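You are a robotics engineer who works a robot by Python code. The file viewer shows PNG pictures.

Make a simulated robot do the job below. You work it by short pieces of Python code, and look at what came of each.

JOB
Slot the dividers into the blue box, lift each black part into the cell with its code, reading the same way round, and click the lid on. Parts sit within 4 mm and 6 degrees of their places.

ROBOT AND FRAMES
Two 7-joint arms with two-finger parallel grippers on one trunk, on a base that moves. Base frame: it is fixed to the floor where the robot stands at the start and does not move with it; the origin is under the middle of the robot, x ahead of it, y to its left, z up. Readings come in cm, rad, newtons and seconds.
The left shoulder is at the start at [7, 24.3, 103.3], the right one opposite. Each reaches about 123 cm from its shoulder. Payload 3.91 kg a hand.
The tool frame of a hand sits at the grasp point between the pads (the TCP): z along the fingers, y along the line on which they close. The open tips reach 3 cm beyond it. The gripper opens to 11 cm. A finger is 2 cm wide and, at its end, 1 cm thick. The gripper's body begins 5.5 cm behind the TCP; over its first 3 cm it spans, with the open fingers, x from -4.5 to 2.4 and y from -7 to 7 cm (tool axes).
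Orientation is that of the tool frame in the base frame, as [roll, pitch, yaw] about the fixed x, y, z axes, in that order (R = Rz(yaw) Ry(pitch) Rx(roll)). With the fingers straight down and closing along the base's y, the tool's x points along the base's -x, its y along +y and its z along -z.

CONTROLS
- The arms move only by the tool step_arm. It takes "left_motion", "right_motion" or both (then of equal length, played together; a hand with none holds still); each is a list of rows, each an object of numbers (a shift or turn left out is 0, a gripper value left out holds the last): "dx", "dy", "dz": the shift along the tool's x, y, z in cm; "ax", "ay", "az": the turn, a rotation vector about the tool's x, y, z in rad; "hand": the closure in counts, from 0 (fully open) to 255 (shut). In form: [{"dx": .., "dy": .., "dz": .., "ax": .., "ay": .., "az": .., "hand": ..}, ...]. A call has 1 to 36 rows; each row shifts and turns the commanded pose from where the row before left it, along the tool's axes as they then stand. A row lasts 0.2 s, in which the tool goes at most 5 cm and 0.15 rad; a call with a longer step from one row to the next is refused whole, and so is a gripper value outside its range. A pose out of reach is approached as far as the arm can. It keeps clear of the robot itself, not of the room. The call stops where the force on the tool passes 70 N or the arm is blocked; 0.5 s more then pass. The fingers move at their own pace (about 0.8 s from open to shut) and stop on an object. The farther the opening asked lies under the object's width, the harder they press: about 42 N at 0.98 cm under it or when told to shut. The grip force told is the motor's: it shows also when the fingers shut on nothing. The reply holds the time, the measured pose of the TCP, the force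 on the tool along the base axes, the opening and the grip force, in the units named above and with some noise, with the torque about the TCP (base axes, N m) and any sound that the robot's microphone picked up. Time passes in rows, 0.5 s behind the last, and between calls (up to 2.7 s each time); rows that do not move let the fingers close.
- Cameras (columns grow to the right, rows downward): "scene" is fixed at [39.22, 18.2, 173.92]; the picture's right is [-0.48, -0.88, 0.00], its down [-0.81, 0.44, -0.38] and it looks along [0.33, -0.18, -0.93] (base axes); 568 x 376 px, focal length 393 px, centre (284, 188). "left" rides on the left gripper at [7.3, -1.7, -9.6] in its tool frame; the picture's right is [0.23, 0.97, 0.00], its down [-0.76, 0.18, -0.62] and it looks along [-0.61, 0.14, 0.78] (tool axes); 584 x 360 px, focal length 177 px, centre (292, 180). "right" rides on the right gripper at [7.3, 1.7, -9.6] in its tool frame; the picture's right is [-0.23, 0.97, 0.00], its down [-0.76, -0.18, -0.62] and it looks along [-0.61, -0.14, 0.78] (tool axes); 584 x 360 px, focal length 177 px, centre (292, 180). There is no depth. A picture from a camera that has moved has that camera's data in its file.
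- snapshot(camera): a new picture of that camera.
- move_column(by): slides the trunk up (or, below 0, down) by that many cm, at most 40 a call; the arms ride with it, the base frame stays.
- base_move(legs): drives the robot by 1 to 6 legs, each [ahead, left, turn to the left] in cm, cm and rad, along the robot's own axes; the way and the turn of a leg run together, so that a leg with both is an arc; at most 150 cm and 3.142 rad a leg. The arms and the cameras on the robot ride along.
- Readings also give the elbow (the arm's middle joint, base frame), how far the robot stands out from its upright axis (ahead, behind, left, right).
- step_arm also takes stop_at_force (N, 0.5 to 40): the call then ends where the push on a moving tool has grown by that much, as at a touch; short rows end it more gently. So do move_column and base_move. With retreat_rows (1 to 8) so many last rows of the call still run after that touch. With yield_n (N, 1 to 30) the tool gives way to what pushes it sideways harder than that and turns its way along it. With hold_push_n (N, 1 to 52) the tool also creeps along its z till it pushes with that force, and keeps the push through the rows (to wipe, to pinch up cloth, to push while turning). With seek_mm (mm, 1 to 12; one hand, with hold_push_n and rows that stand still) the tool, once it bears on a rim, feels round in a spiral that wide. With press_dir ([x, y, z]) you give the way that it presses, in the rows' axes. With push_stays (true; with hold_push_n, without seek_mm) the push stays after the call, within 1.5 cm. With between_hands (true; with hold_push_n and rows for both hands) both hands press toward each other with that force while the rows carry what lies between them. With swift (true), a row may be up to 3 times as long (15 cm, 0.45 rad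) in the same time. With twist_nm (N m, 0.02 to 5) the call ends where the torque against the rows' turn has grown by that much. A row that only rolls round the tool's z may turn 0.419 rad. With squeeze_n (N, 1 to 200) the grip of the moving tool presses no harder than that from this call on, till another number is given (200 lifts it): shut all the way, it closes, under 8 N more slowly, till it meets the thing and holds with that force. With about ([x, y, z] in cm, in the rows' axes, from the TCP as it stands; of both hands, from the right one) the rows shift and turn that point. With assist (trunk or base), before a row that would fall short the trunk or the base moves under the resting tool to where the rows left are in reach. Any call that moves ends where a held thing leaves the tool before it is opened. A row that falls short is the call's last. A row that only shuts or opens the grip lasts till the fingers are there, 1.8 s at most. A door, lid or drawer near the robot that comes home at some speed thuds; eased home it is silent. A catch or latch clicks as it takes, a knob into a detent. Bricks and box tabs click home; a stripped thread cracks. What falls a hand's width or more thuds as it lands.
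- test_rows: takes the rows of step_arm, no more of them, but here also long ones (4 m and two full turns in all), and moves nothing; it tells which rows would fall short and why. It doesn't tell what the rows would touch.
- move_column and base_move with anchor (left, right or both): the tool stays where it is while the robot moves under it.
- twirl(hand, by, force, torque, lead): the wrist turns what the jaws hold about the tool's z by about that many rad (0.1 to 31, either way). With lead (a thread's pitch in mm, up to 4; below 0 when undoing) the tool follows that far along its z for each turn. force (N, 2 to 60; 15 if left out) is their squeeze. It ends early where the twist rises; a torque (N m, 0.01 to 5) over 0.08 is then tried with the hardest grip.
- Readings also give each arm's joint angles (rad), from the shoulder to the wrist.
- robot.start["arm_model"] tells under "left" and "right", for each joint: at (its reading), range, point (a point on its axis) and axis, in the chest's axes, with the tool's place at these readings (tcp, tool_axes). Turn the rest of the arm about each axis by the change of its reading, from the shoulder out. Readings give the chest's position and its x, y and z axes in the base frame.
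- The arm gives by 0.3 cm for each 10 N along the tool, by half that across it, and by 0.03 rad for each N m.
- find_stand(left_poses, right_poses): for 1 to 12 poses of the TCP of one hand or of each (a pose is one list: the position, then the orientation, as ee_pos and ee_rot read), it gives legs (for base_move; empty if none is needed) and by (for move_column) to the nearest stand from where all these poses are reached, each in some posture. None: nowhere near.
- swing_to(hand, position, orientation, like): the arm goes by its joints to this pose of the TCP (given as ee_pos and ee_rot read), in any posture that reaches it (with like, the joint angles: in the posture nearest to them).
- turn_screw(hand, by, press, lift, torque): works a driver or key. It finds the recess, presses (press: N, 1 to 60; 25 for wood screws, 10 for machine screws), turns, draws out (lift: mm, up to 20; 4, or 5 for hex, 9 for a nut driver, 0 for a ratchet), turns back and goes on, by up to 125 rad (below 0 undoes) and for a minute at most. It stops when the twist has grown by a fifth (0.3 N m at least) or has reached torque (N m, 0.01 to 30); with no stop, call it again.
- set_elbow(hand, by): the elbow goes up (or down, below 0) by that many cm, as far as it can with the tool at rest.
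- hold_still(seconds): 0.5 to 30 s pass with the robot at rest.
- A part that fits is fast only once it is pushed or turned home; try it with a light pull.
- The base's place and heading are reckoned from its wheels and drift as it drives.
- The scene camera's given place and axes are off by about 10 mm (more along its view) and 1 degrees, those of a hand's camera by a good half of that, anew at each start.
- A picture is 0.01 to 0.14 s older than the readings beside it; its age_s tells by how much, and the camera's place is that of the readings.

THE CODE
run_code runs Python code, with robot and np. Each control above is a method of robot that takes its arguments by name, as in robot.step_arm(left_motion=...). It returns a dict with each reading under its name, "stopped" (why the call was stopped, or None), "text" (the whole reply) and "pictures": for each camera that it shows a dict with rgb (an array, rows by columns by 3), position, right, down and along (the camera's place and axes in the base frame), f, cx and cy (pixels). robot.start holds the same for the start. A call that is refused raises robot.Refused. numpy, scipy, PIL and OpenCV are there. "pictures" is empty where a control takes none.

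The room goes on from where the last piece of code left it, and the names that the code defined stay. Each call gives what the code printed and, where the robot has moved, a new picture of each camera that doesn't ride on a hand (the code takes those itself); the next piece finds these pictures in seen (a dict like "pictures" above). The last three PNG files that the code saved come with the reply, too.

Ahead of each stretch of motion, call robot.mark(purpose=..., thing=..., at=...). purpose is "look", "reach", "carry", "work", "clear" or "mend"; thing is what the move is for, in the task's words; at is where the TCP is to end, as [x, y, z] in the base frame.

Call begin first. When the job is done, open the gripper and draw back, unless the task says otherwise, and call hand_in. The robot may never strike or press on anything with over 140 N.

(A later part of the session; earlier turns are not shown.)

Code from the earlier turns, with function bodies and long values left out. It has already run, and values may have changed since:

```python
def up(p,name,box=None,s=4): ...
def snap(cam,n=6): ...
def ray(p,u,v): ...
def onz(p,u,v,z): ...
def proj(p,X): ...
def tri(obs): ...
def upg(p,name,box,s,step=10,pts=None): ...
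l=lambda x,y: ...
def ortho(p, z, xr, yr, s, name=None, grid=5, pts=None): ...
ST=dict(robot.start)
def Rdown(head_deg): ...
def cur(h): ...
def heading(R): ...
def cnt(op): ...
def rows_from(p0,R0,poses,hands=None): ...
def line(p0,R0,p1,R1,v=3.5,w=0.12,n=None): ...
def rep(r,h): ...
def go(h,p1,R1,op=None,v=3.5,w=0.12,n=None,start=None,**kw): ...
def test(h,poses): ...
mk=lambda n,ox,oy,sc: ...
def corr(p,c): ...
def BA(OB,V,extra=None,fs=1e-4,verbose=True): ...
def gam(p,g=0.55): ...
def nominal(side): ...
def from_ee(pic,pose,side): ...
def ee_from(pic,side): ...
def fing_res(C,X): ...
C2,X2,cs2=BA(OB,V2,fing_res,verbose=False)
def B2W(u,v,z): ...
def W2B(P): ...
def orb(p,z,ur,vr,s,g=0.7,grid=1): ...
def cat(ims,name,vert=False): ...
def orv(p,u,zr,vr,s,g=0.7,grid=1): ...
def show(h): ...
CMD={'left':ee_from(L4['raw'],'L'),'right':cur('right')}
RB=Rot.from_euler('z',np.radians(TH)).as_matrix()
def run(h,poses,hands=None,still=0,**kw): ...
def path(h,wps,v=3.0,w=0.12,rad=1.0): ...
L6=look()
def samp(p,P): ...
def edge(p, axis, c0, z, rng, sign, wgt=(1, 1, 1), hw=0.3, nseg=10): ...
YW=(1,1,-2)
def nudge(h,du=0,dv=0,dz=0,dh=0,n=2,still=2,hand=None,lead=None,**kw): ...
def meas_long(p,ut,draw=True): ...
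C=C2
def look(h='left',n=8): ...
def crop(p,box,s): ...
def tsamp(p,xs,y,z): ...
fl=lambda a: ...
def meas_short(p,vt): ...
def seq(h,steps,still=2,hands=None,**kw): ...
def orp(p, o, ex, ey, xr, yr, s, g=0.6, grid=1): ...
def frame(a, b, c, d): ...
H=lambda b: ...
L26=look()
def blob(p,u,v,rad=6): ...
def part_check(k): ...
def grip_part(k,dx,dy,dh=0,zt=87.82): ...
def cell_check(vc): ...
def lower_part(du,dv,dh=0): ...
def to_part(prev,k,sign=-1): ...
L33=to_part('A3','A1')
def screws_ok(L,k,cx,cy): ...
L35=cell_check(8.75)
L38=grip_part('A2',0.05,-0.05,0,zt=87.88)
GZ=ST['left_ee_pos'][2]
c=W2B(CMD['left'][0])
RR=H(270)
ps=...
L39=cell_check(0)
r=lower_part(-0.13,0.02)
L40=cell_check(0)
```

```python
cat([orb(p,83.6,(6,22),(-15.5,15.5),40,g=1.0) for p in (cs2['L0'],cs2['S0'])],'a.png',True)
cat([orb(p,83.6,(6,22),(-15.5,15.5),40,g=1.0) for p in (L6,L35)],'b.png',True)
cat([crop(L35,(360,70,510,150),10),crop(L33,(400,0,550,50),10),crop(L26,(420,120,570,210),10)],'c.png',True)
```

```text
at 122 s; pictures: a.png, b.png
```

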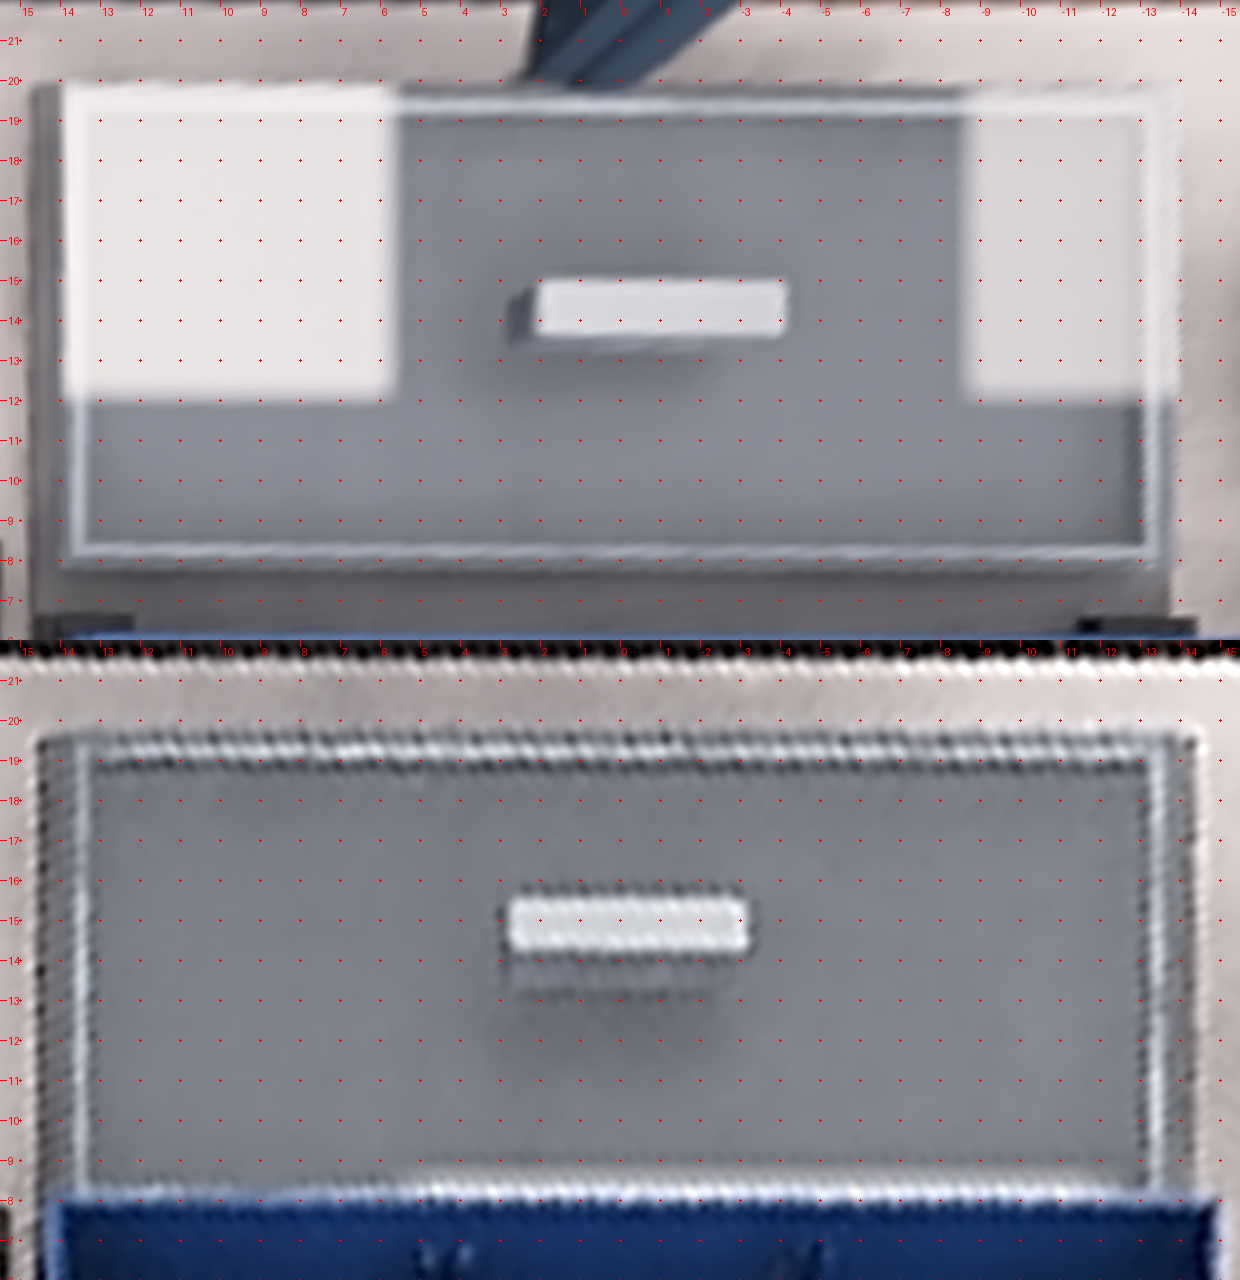

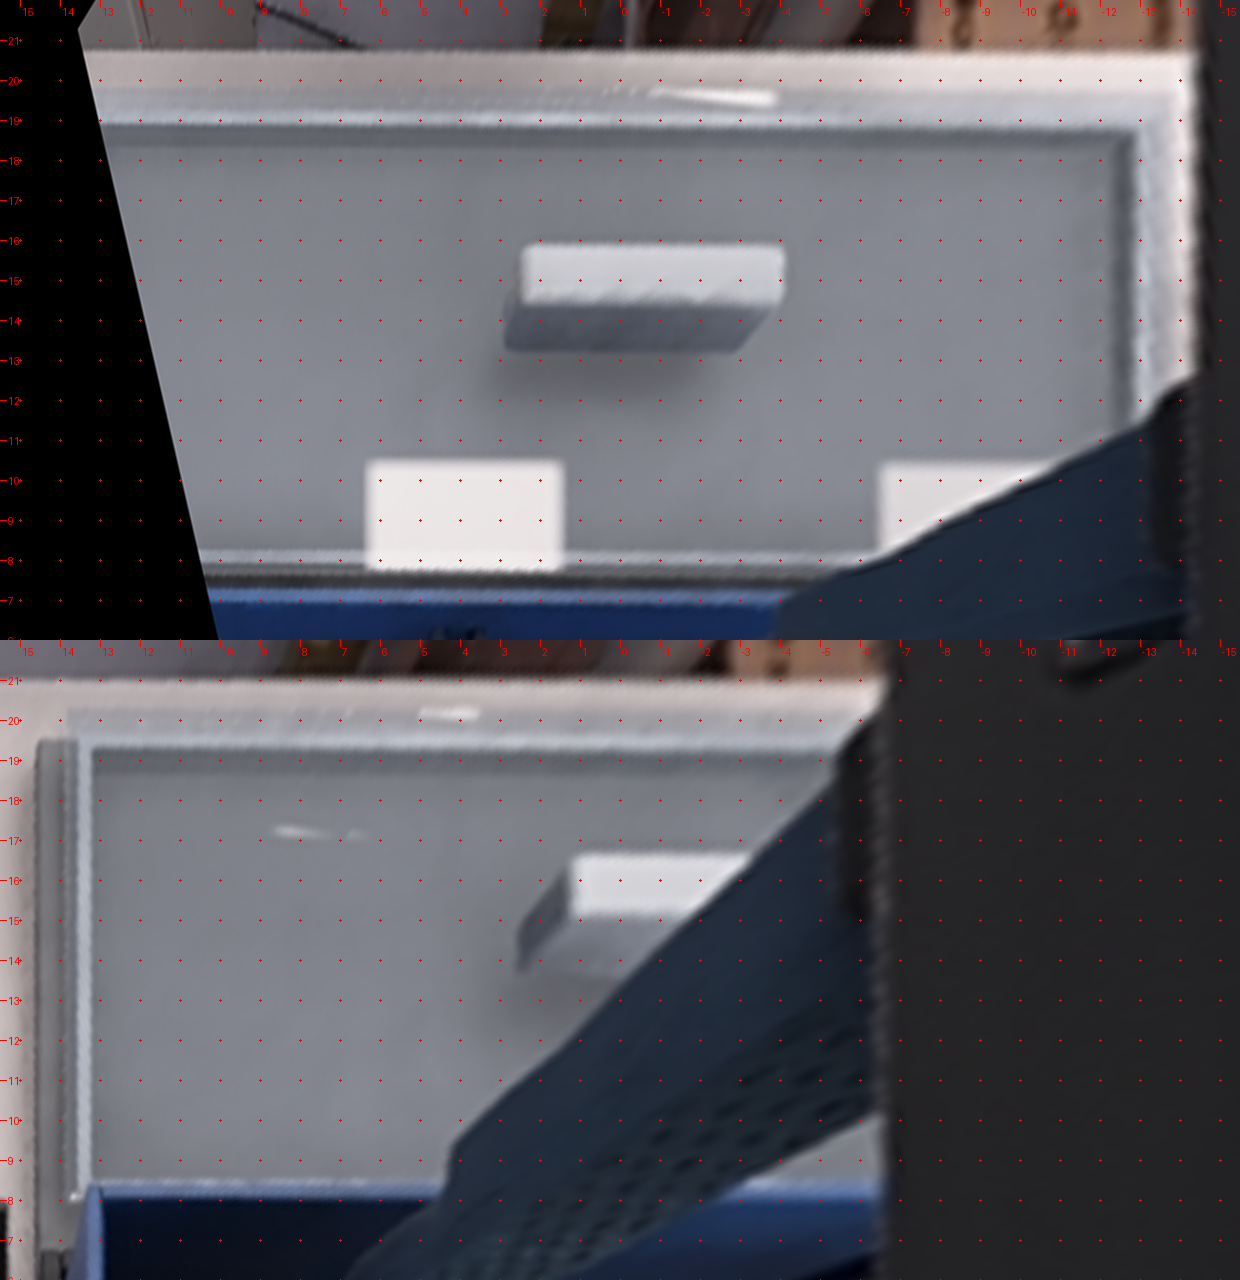

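```python
c=W2B(CMD['left'][0])
robot.mark(purpose='clear',thing='black part A2',at=fl(B2W(c[0],c[1],92.6)))
seq('left',[(0,0,0),(0,0,0)],hands=[cnt(6.6)]*2,still=0)
robot.mark(purpose='reach',thing='lid',at=fl(B2W(13.9,0,87.1)))
ps=path('left',[(B2W(c[0],c[1],92.6),RR),(B2W(13.9,-0.05,92.6),RR),(B2W(13.9,-0.05,89.8),RR)],v=2.8)
r=run('left',ps,[None]*3+[cnt(3.0)]*(len(ps)-3),still=2)
L41=look();upg(gam(L41,.8),'l.png',(0,0,584,240),2.6,20)
cat([orb(L41,85.5,(11.5,16.5),(-6,6),100,g=1,grid=.5)],'a.png')
cat([orb(L41,87.05,(-7,7),(-14,14),50)],'b.png')
```

```text
left t 122.7 pos [75.15 13.94 88.89] head -82.68 z [-0.0046 -0.0006 -1.    ] F [0.0, -0.1, -0.3] T [0.01, -0.03, 0.02] open 6.61 grip 0.1 stopped None
{'left_mean force': [0.31, -0.3, 0.24], 'right_mean force': [0.07, 0.08, 0.18], "left joints allow a turn about the tool's z of": [5.76, -0.175]}
  cmd [-0.01 -0.19 89.1 ] head -90.18 [-0.0026 -0.002  -1.    ]
  box frame [ 0.03 -0.07 88.89] head -90.18 z [-0.0046  0.     -1.    ]
left t 125.1 pos [88.79 15.73 89.9 ] head -82.22 z [ 0.0029  0.0054 -1.    ] F [0.4, -0.1, 0.8] T [0.0, -0.01, -0.01] open 3.03 grip 0.0 stopped None
{'left_mean force': [-0.07, 0.26, -0.07], 'right_mean force': [-0.16, -0.3, 0.4], "left joints allow a turn about the tool's z of": [5.585, -0.349]}
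  cmd [13.9  -0.05 89.8 ] head -90.00 [ 0.  0. -1.]
  box frame [13.79 -0.07 89.9 ] head -89.72 z [ 0.0036  0.005  -1.    ]
at 125 s; pictures: scene, l.png, a.png, b.png
```

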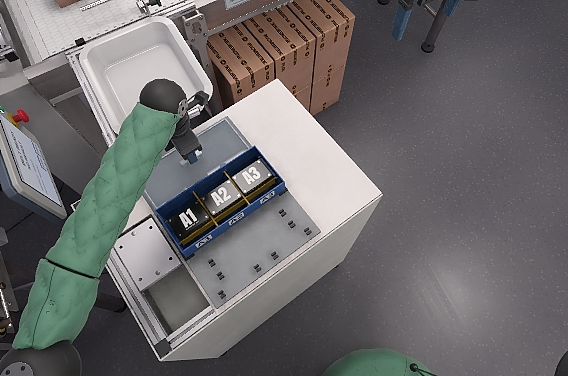

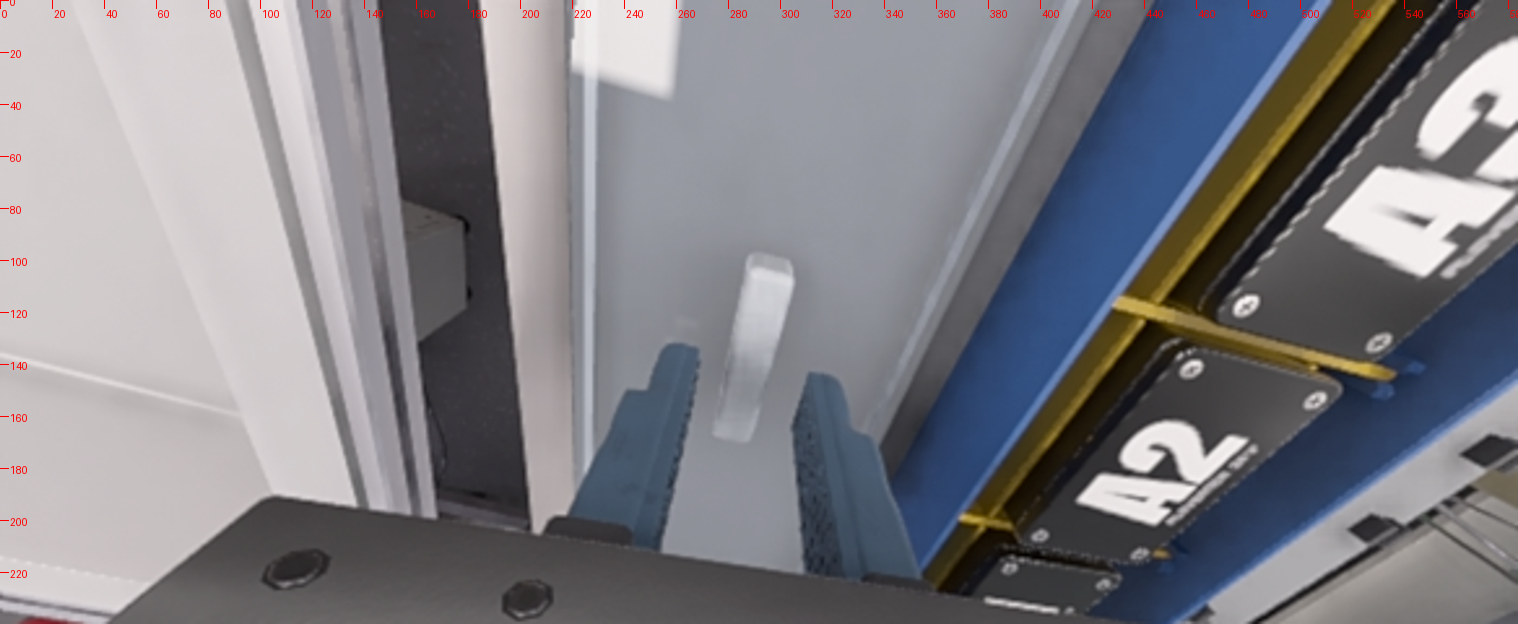

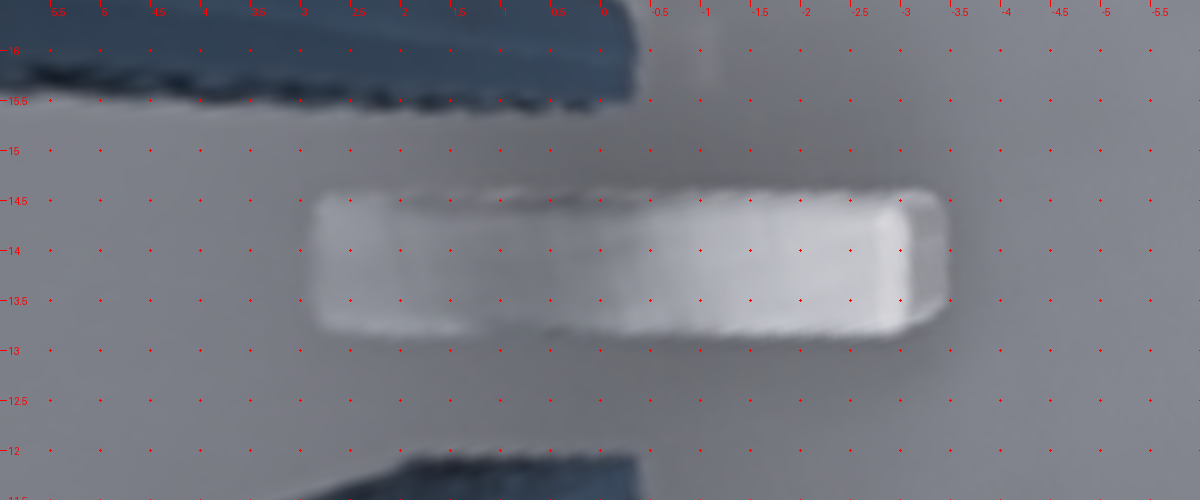

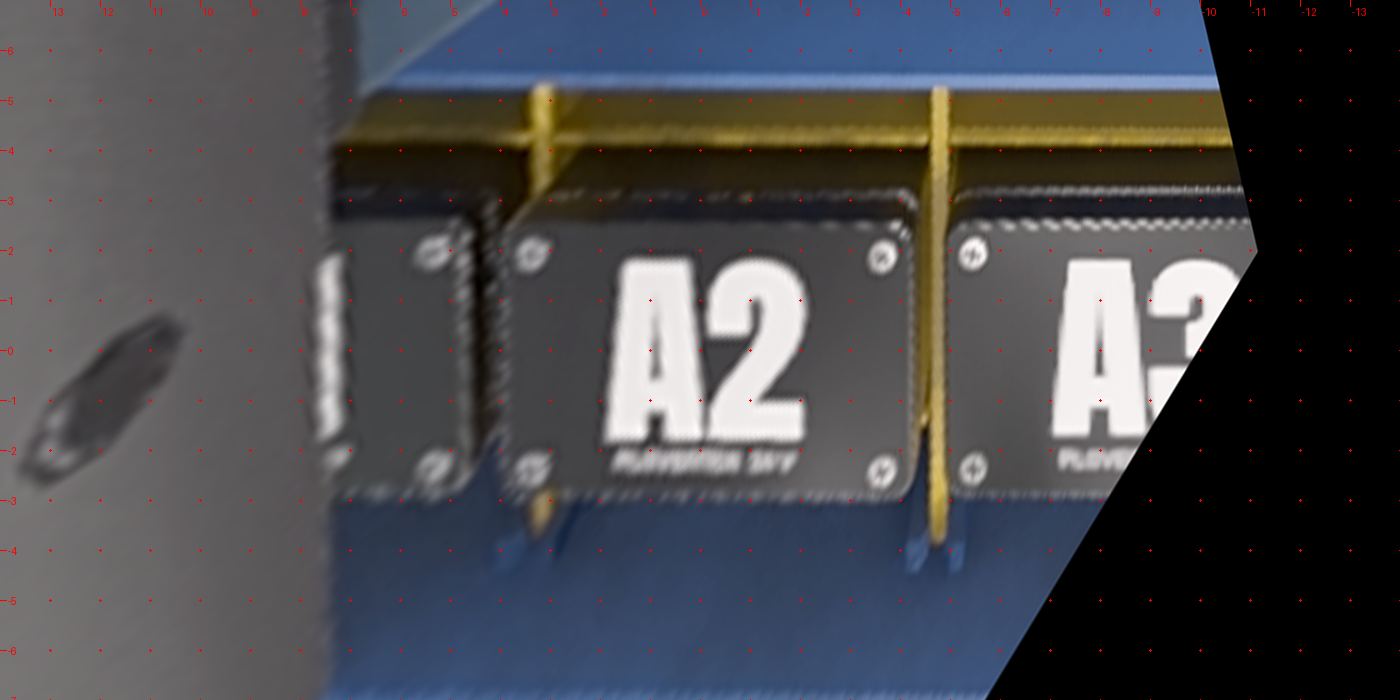

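```python
S41=corr(snap('scene',16),C['S']);cat([orb(S41,87.05,(-7,7),(-15,15),45)],'b.png')
r=seq('left',[(0.07,-0.03,-0.9,-0.3,-0.003,-0.004),(0,0,-0.9),(0,0,-0.6),(0,0,-0.32),(0,0,0)],still=0)
L42=look();cat([orb(L42,85.5,(11.5,16.5),(-6,6),100,g=1,grid=.5)],'a.png');upg(gam(L42,.8),'l.png',(0,0,584,240),2.6,20)
```

```text
left t 126.4 pos [88.94 15.96 87.08] head -82.68 z [-0.0015 -0.0012 -1.    ] F [1.4, 0.8, -0.4] T [0.0, 0.01, 0.0] open 3.03 grip 0.1 stopped None
{"left joints allow a turn about the tool's z of": [5.411, -0.349]}
  cmd [13.97 -0.08 87.08] head -90.30 [-0.003 -0.004 -1.   ]
  box frame [13.97  0.14 87.08] head -90.18 z [-0.0016 -0.001  -1.    ]
at 126 s; pictures: scene, b.png, a.png, l.png
```

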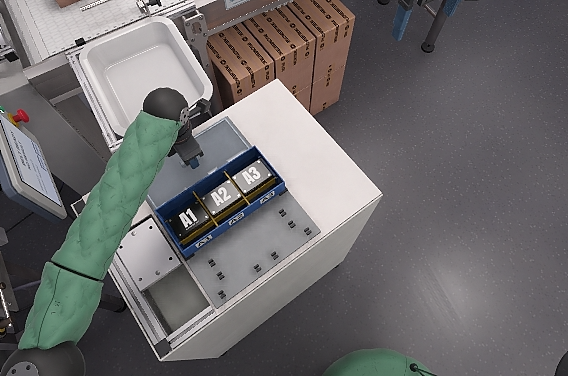

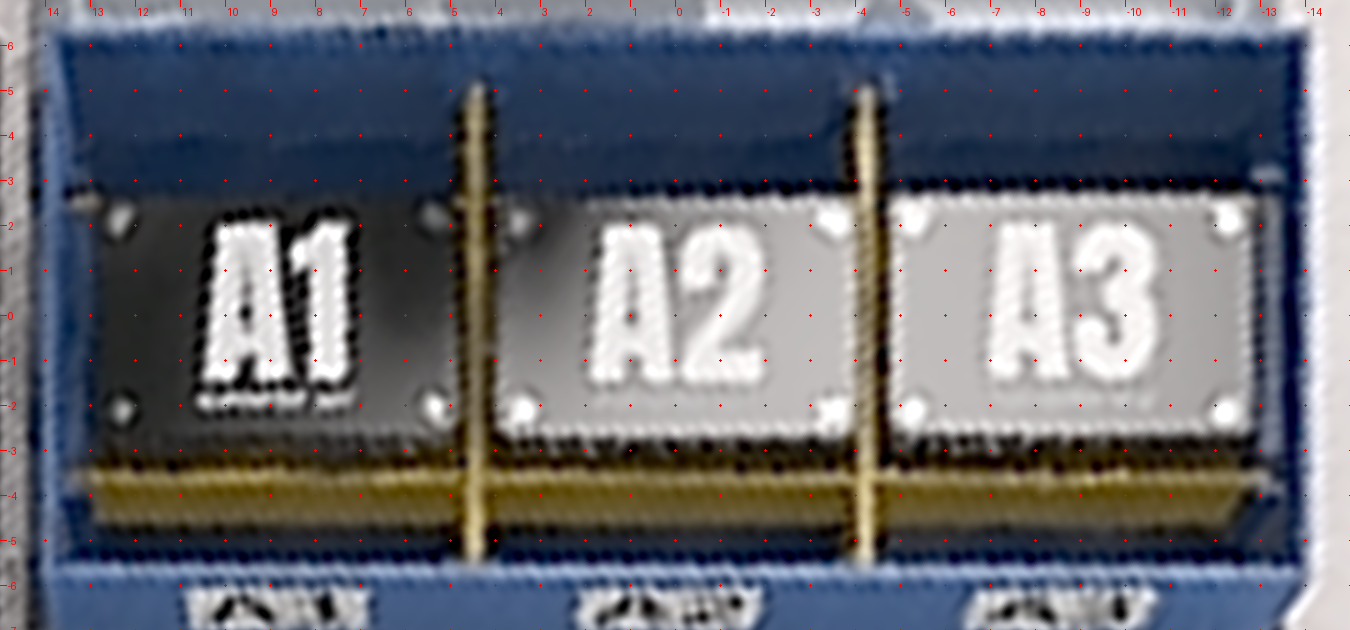

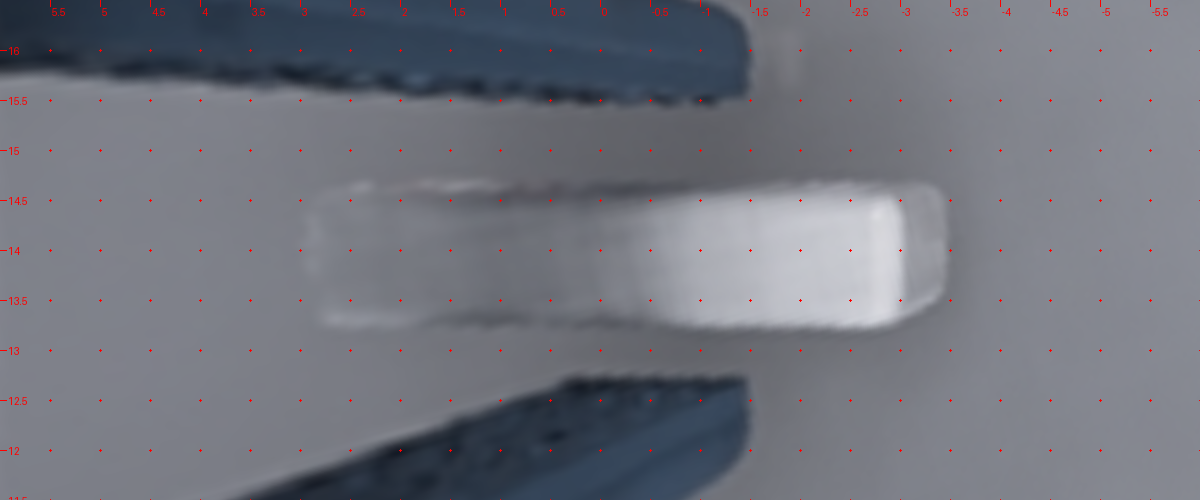

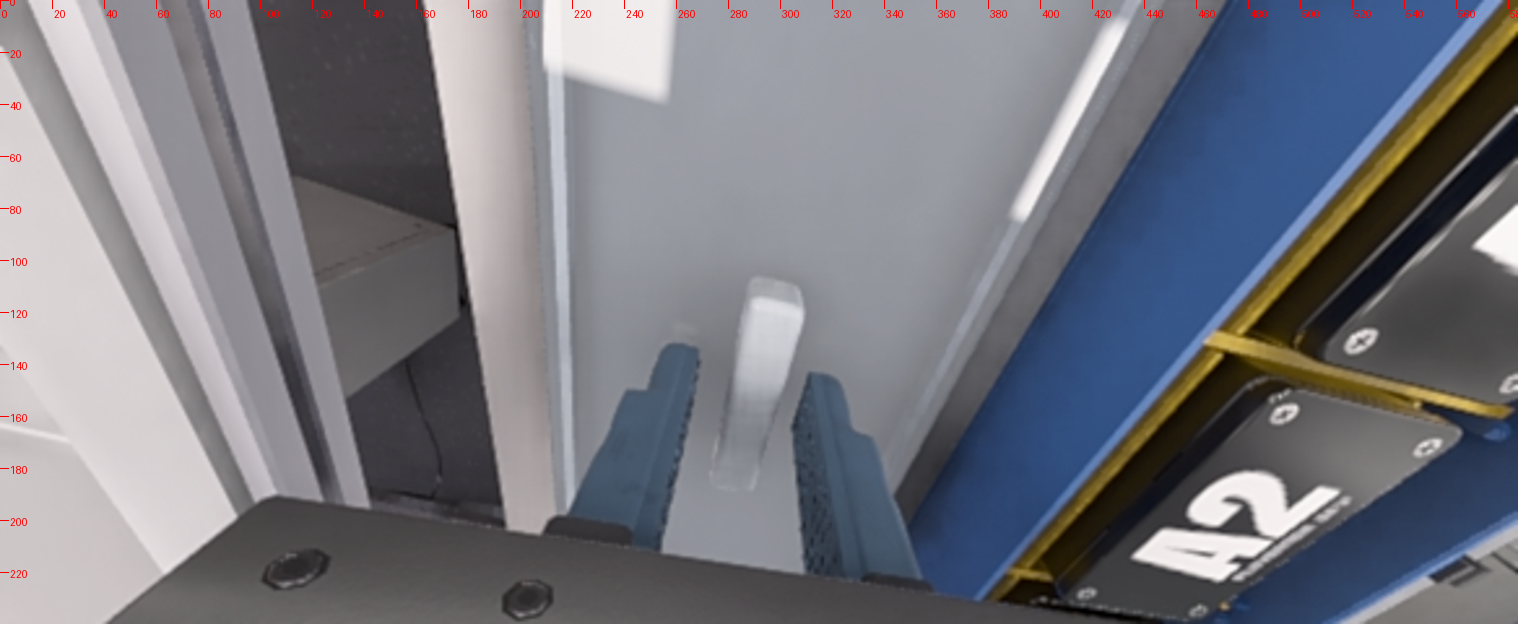

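```python
r=seq('left',[(0,-0.13,0)]+[(0,0,0)]*3,hands=[None]+[255]*3,still=1)
assert 1.1<ST['left_opening']<1.6
GZ=ST['left_ee_pos'][2];L43=look()
robot.mark(purpose='carry',thing='lid',at=fl(B2W(0,-0.1,91.4)))
c=W2B(CMD['left'][0]);RLid=CMD['left'][1]
ps=path('left',[(B2W(c[0],c[1],93.5),RLid),(B2W(1.5,-0.15,93.5),RLid),(B2W(0,-0.15,92.7),RLid)],v=2.5,rad=0.8)
r=run('left',ps,still=3)
L44=look();upg(gam(L44,.8),'l.png',(0,0,584,240),2.6,20)
def lid_check(L):
    tcp=W2B(L['pose'][0]);dz=tcp[2]-GZ
    cat([orb(L,85.5+dz,(-1.5,1.5),(-7,7),100,g=1,grid=.5),orb(L,87.05,(-3,3),(-7,7),100,g=1,grid=.5),orb(L,85.7,(2.5,5.5),(-7,7),100,g=1,grid=.5)],'a.png',True)
    cat([orb(L,87.72,(-7,7),(-9,-2),80,g=1,grid=.5),orb(L,83.8+dz,(-7,7),(-9,-2),80,g=1,grid=.5)],'b.png')
lid_check(L44)
```

```text
left t 127.7 pos [89.03 15.67 87.04] head -82.74 z [-0.0037  0.0005 -1.    ] F [-0.5, 0.7, 0.8] T [0.24, -0.03, 0.08] open 1.34 grip 42.2 stopped None
{'left_mean force': [0.63, 0.21, -0.02], 'right_mean force': [0.14, 0.1, 0.17], "left joints allow a turn about the tool's z of": [5.411, -0.349]}
  cmd [13.97 -0.21 87.08] head -90.30 [-0.003 -0.004 -1.   ]
  box frame [14.02 -0.16 87.04] head -90.23 z [-0.0036  0.001  -1.    ]
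left t 130.6 pos [75.11 13.81 92.75] head -82.74 z [-0.0017  0.0008 -1.    ] F [0.7, -0.5, -1.9] T [-0.01, 0.0, -0.01] open 1.34 grip 41.8 stopped None
{'left_mean force': [-0.19, 0.15, -1.32], 'right_mean force': [0.2, -0.32, -0.13], "left joints allow a turn about the tool's z of": [5.76, -0.175]}
  cmd [ 0.   -0.15 92.7 ] head -90.30 [-0.003 -0.004 -1.   ]
  box frame [-0.02 -0.19 92.75] head -90.23 z [-0.0016  0.001  -1.    ]
at 131 s; pictures: scene, l.png, a.png, b.png
```

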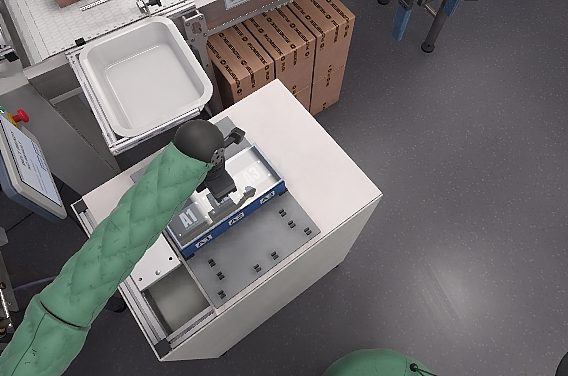

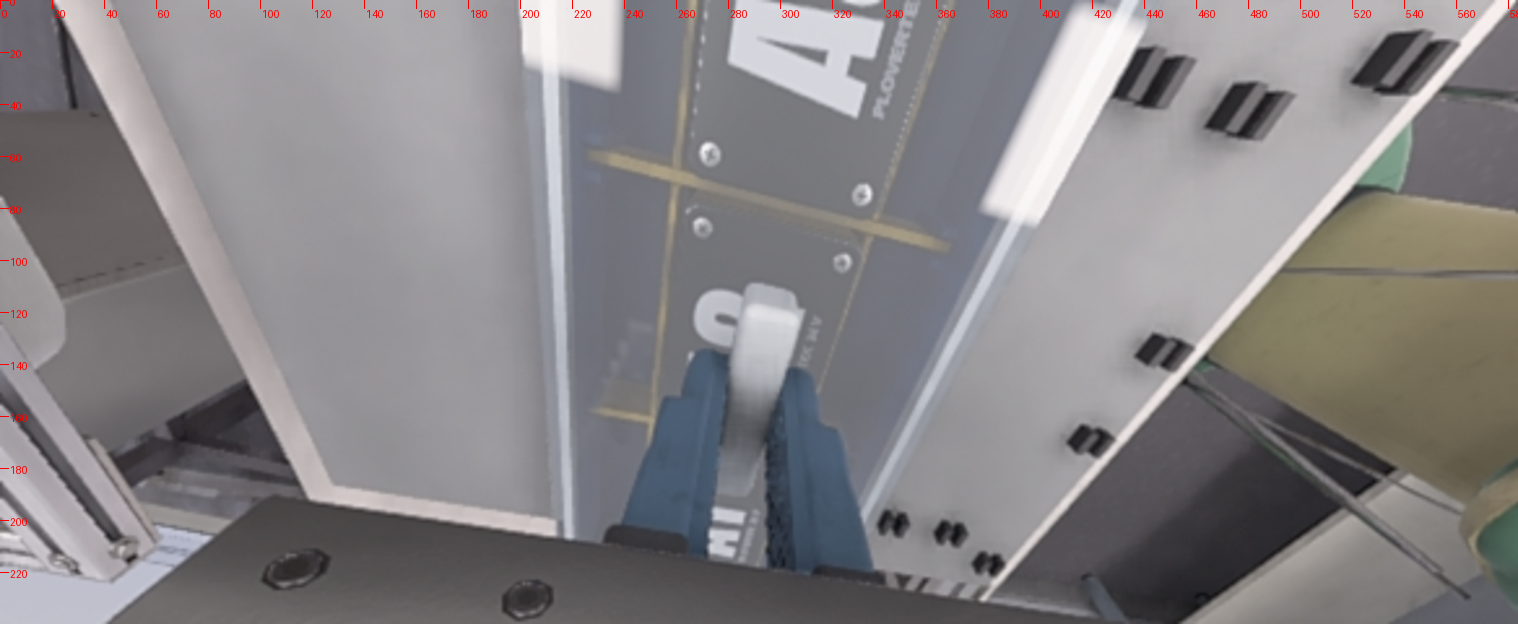

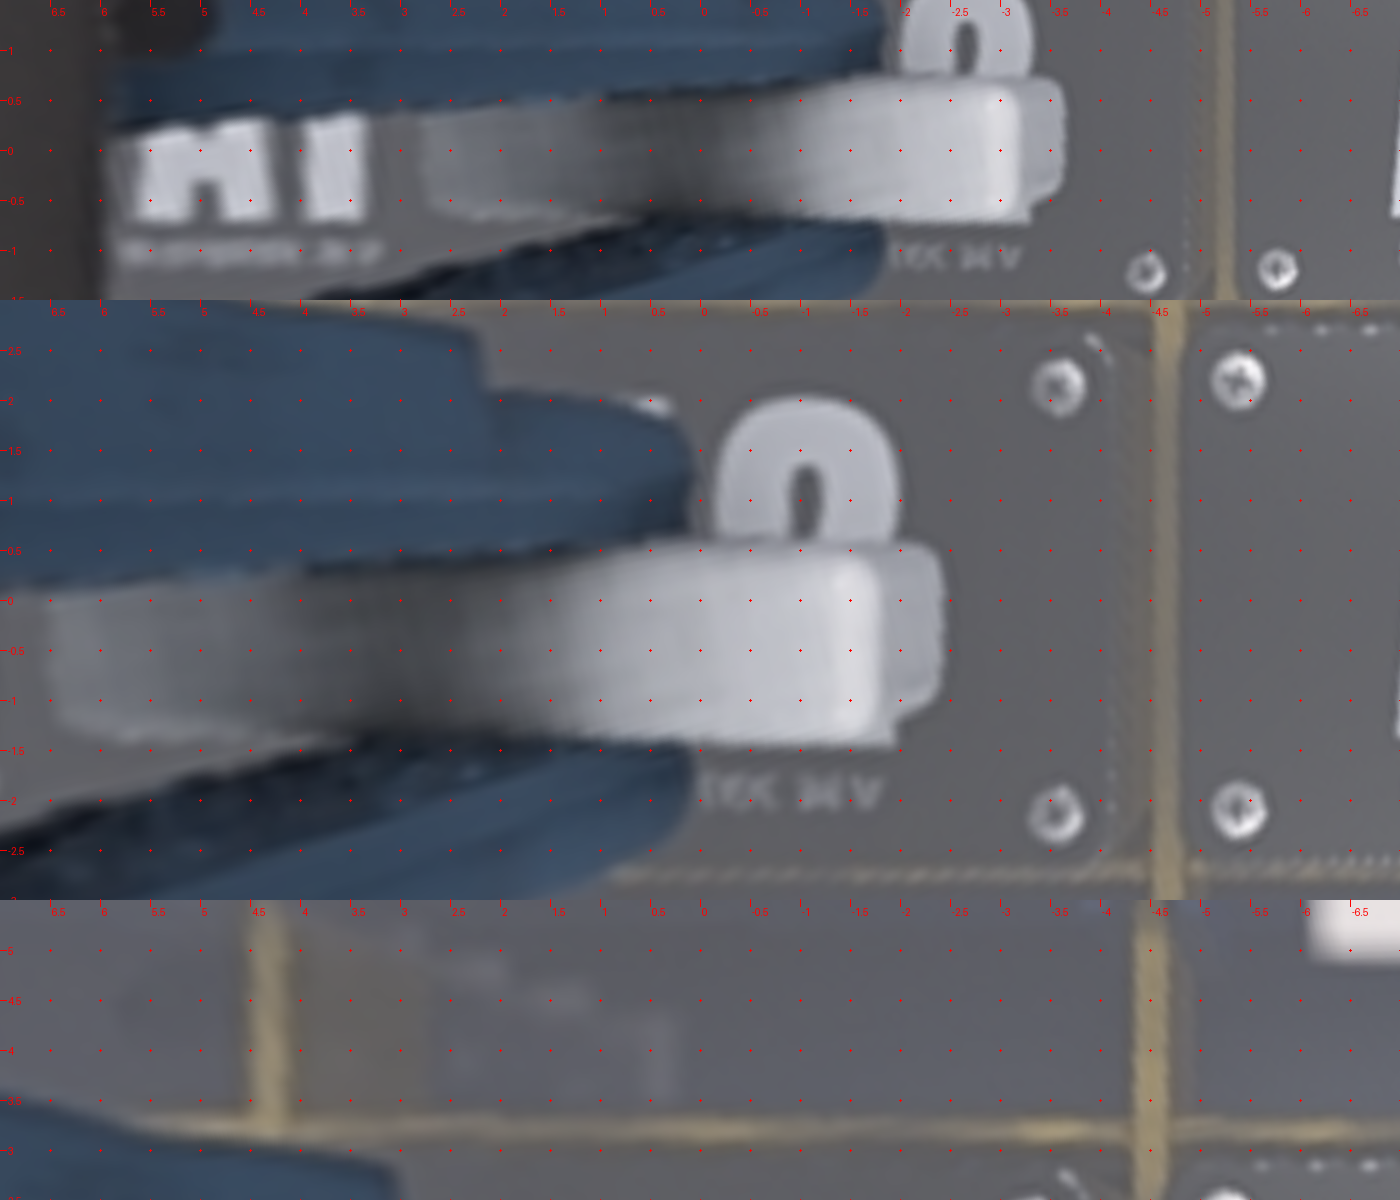

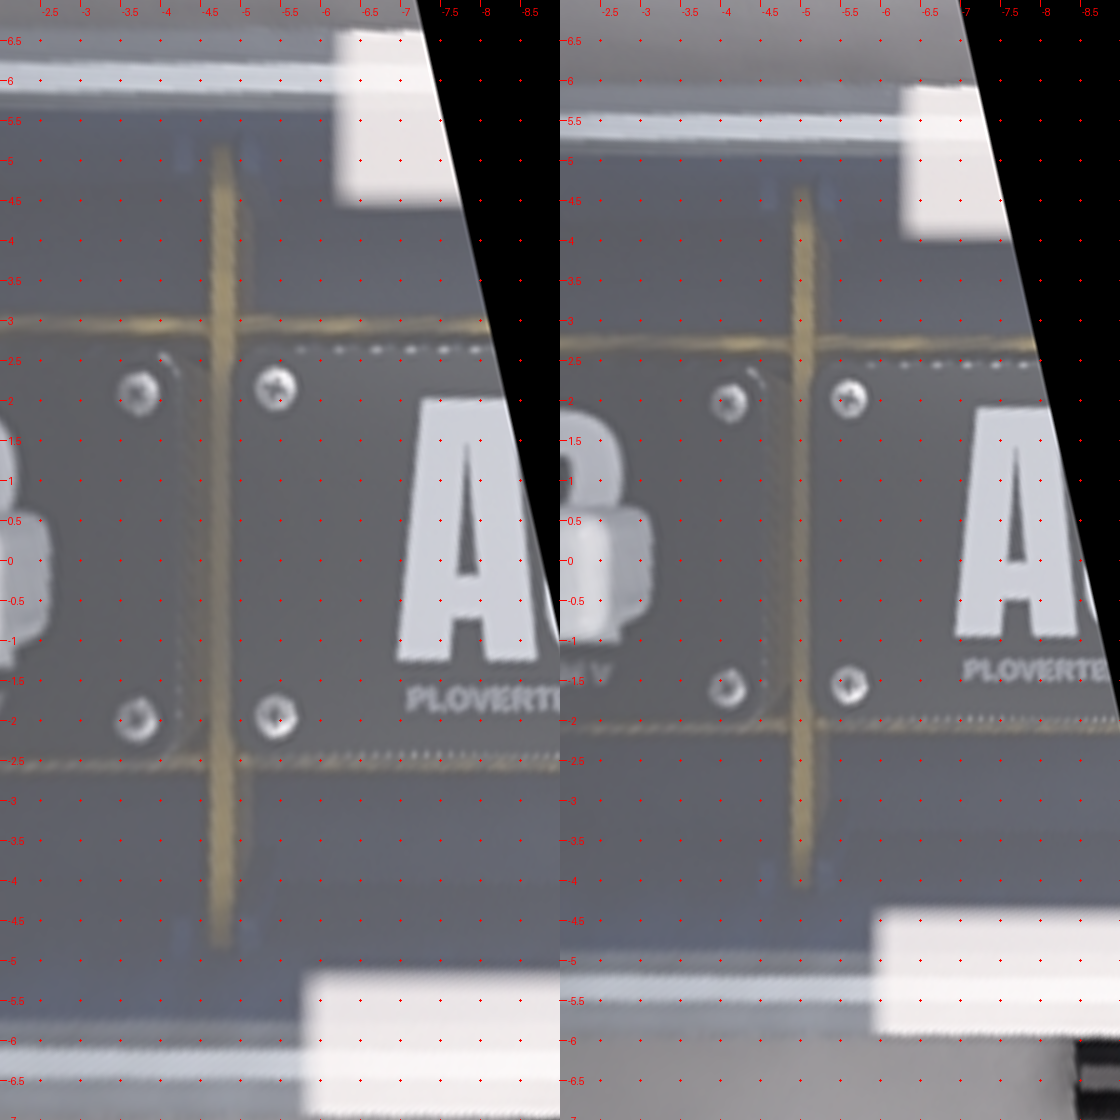

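```python
def lid_head(L):
    tcp=W2B(L['pose'][0]);z=83.5+tcp[2]-GZ
    f=lambda e:tuple(map(float,e))
    print('lid far',f(edge(L,'u',5.67,z,(-5.5,8),-1,hw=.2)),f(edge(L,'u',5.37,z,(-5.5,8),1,hw=.2)),'near',f(edge(L,'u',-5.67,z,(-5.3,7),1,hw=.2)),f(edge(L,'u',-5.37,z,(-5.3,7),-1,hw=.2)))
    print('long far',f(edge(L,'u',3.3,85.7,(-8,4),-1,YW,hw=.2)),'near',f(edge(L,'u',-3.26,85.7,(-8.5,0),1,YW,hw=.2)),'short',f(edge(L,'v',-4.35,85.7,(-5,5),-1,YW,hw=.2)))
lid_head(L44)
f=lambda e:tuple(map(float,e))
for L in (L39,L40):print(heading(RB.T@L['pose'][1]),f(edge(L,'u',6.08,87.72,(-7.5,1),-1,(-1,0,1))),f(edge(L,'u',5.8,87.72,(-7.5,1),1)),f(edge(L,'u',-6.08,87.72,(-8,2),1,(-1,0,1))),f(edge(L,'u',-5.8,87.72,(-8,2),-1)))
S44=corr(snap('scene',16),C['S']);upg(S44,'s.png',(145,135,305,265),8)
R44=corr(snap('right',12),C['R']);upg(R44,'r.png',(420,0,584,110),8,20)
```

```text
lid far (5.685, 0.2, 0.007) (5.366, 0.22, 0.006) near (-5.663, 0.12, 0.008) (-5.37, -0.83, 0.065)
long far (3.352, 0.32, 0.011) near (-3.231, -0.21, 0.005) short (-4.34, -0.12, 0.008)
-90.17524567366806 (6.168, 0.17, 0.005) (5.885, -0.01, 0.008) (-6.022, 0.08, 0.007) (-5.76, 0.32, 0.007)
-90.17524567366807 (6.152, 0.03, 0.004) (5.924, -0.07, 0.003) (-6.034, 0.25, 0.004) (-5.927, -1.23, 0.08)
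at 131 s; pictures: s.png, r.png
```

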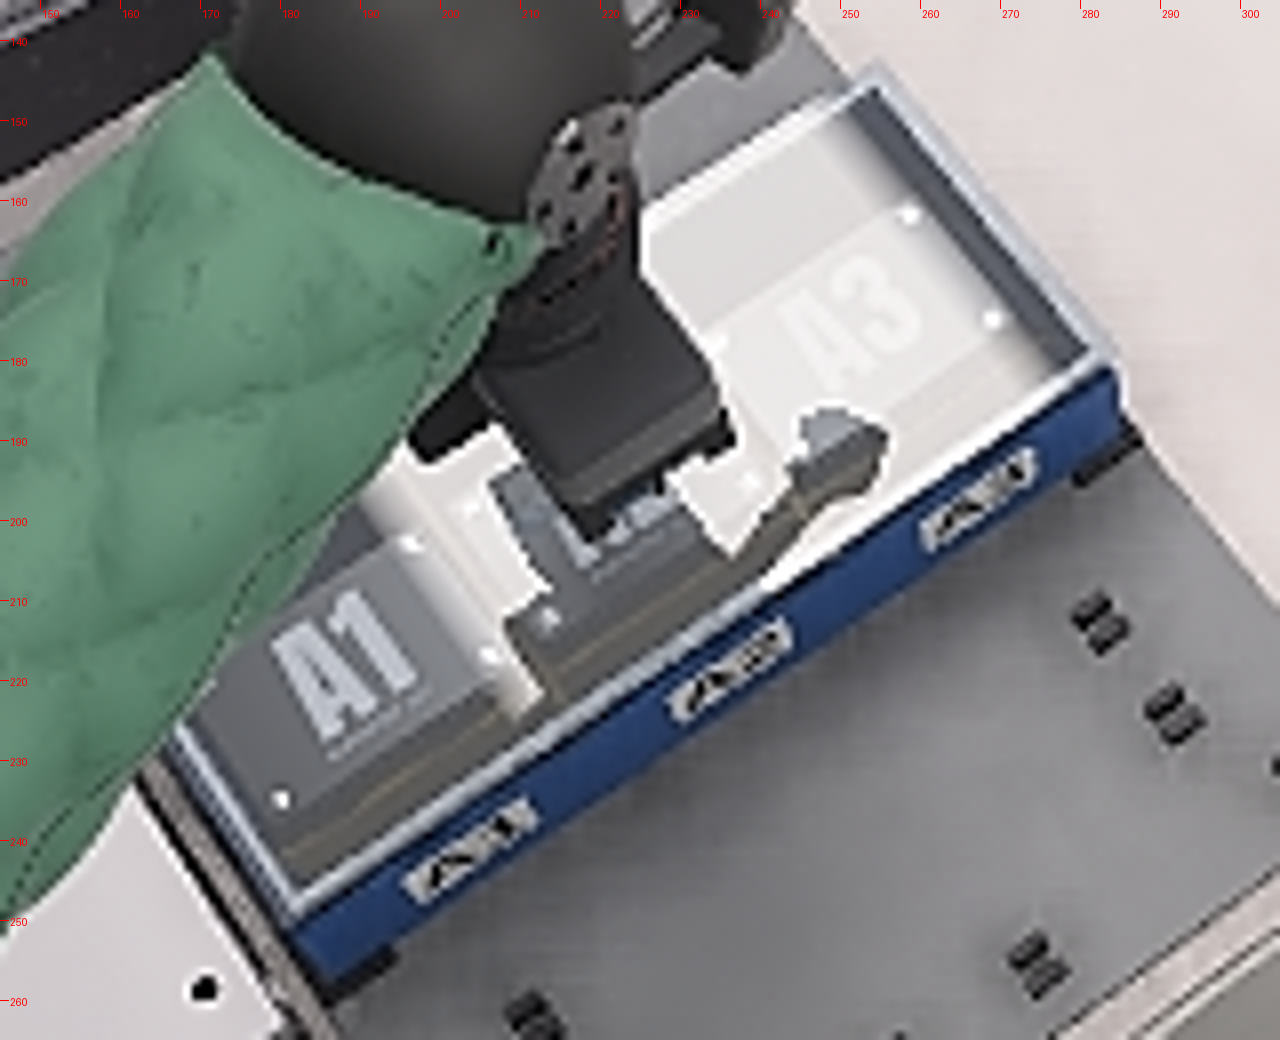

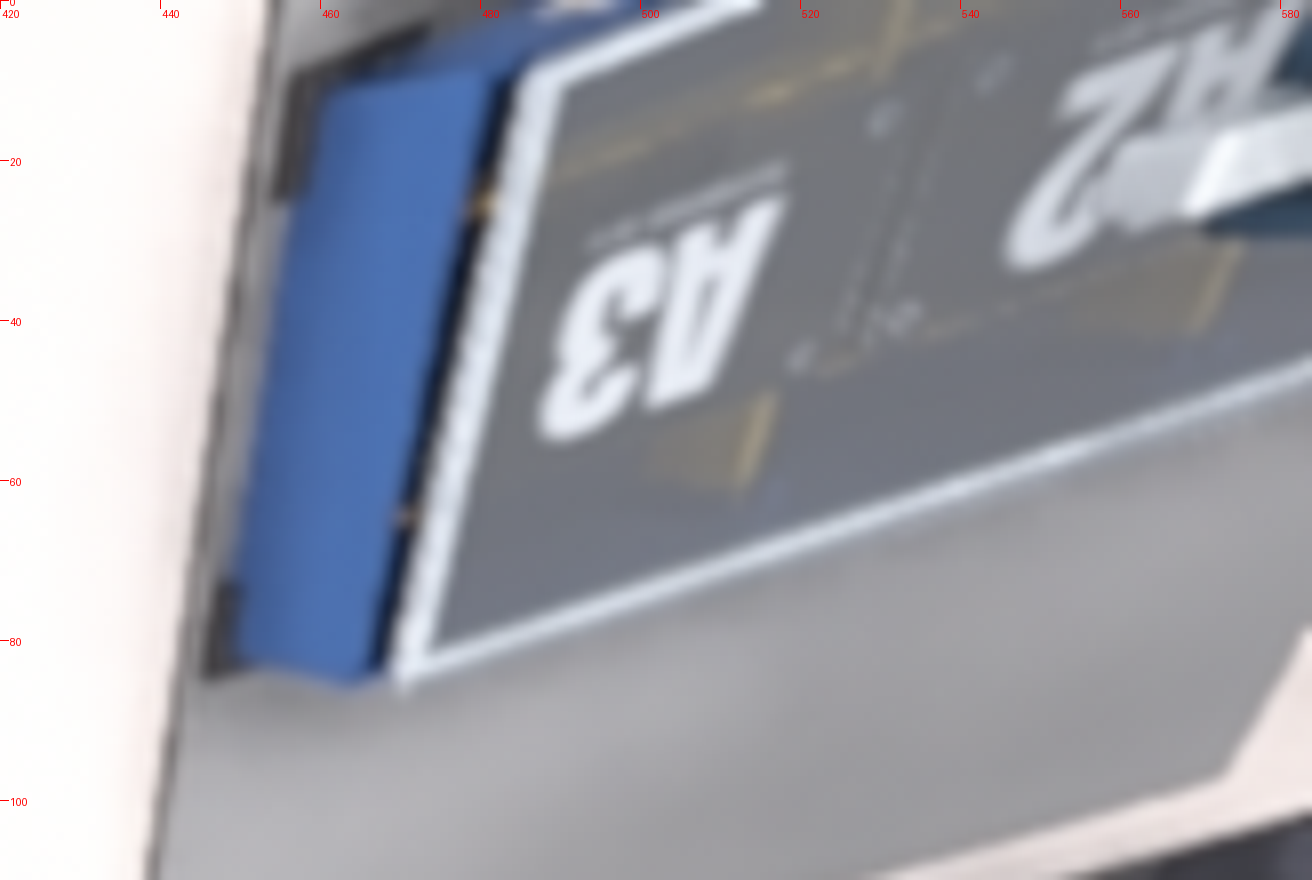

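```python
r=seq('left',[(0.055,0.08,-0.15),(0,0,-0.2),(0,0,-0.2)]+[(0,0,-0.11)]*11,stop_at_force=5)
print(r['text'][-300:])
L45=look();lid_check(L45);lid_head(L45)
R45=corr(snap('right',12),C['R']);upg(R45,'r.png',(420,0,584,110),8,20)
```

```text
left t 133.3 pos [75.07 13.82 91.54] head -82.74 z [-0.0017  0.0008 -1.    ] F [0.1, 1.1, -1.1] T [0.02, 0.03, 0.0] open 1.34 grip 42.1 stopped stopped in row 11 (left hand): the force on the tool changed by as much as was asked; the commanded pose now lies on the row's line, as far along as the tool got
{"left joints allow a turn about the tool's z of": [5.76, -0.175], 'stopped in row 11 (left hand)': "the force on the tool changed by as much as was asked; the commanded pose now lies on the row's line, as far along as the tool got"}
  cmd [-0.06 -0.17 91.54] head -90.23 [-0.0016  0.001  -1.    ]
  box frame [-0.06 -0.17 91.54] head -90.23 z [-0.0016  0.001  -1.    ]
82.2, 27.0, 65.6, 73.1]
chest position: [1.05, -0.1, 103.24]
chest axes: [[0.9999, 0.0, -0.01], [0.0, 1.0, 0.001], [0.01, -0.001, 0.9999]]
stopped in row 11 (left hand): the force on the tool changed by as much as was asked; the commanded pose now lies on the row's line, as far along as the tool got
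lid far (5.643, 0.15, 0.006) (5.325, 0.19, 0.008) near (-5.703, 0.08, 0.008) (-5.367, 0.62, 0.031)
long far (3.236, 0.19, 0.005) near (-3.283, 0.12, 0.015) short (-4.385, -0.07, 0.013)
at 133 s; pictures: scene, a.png, b.png, r.png
```

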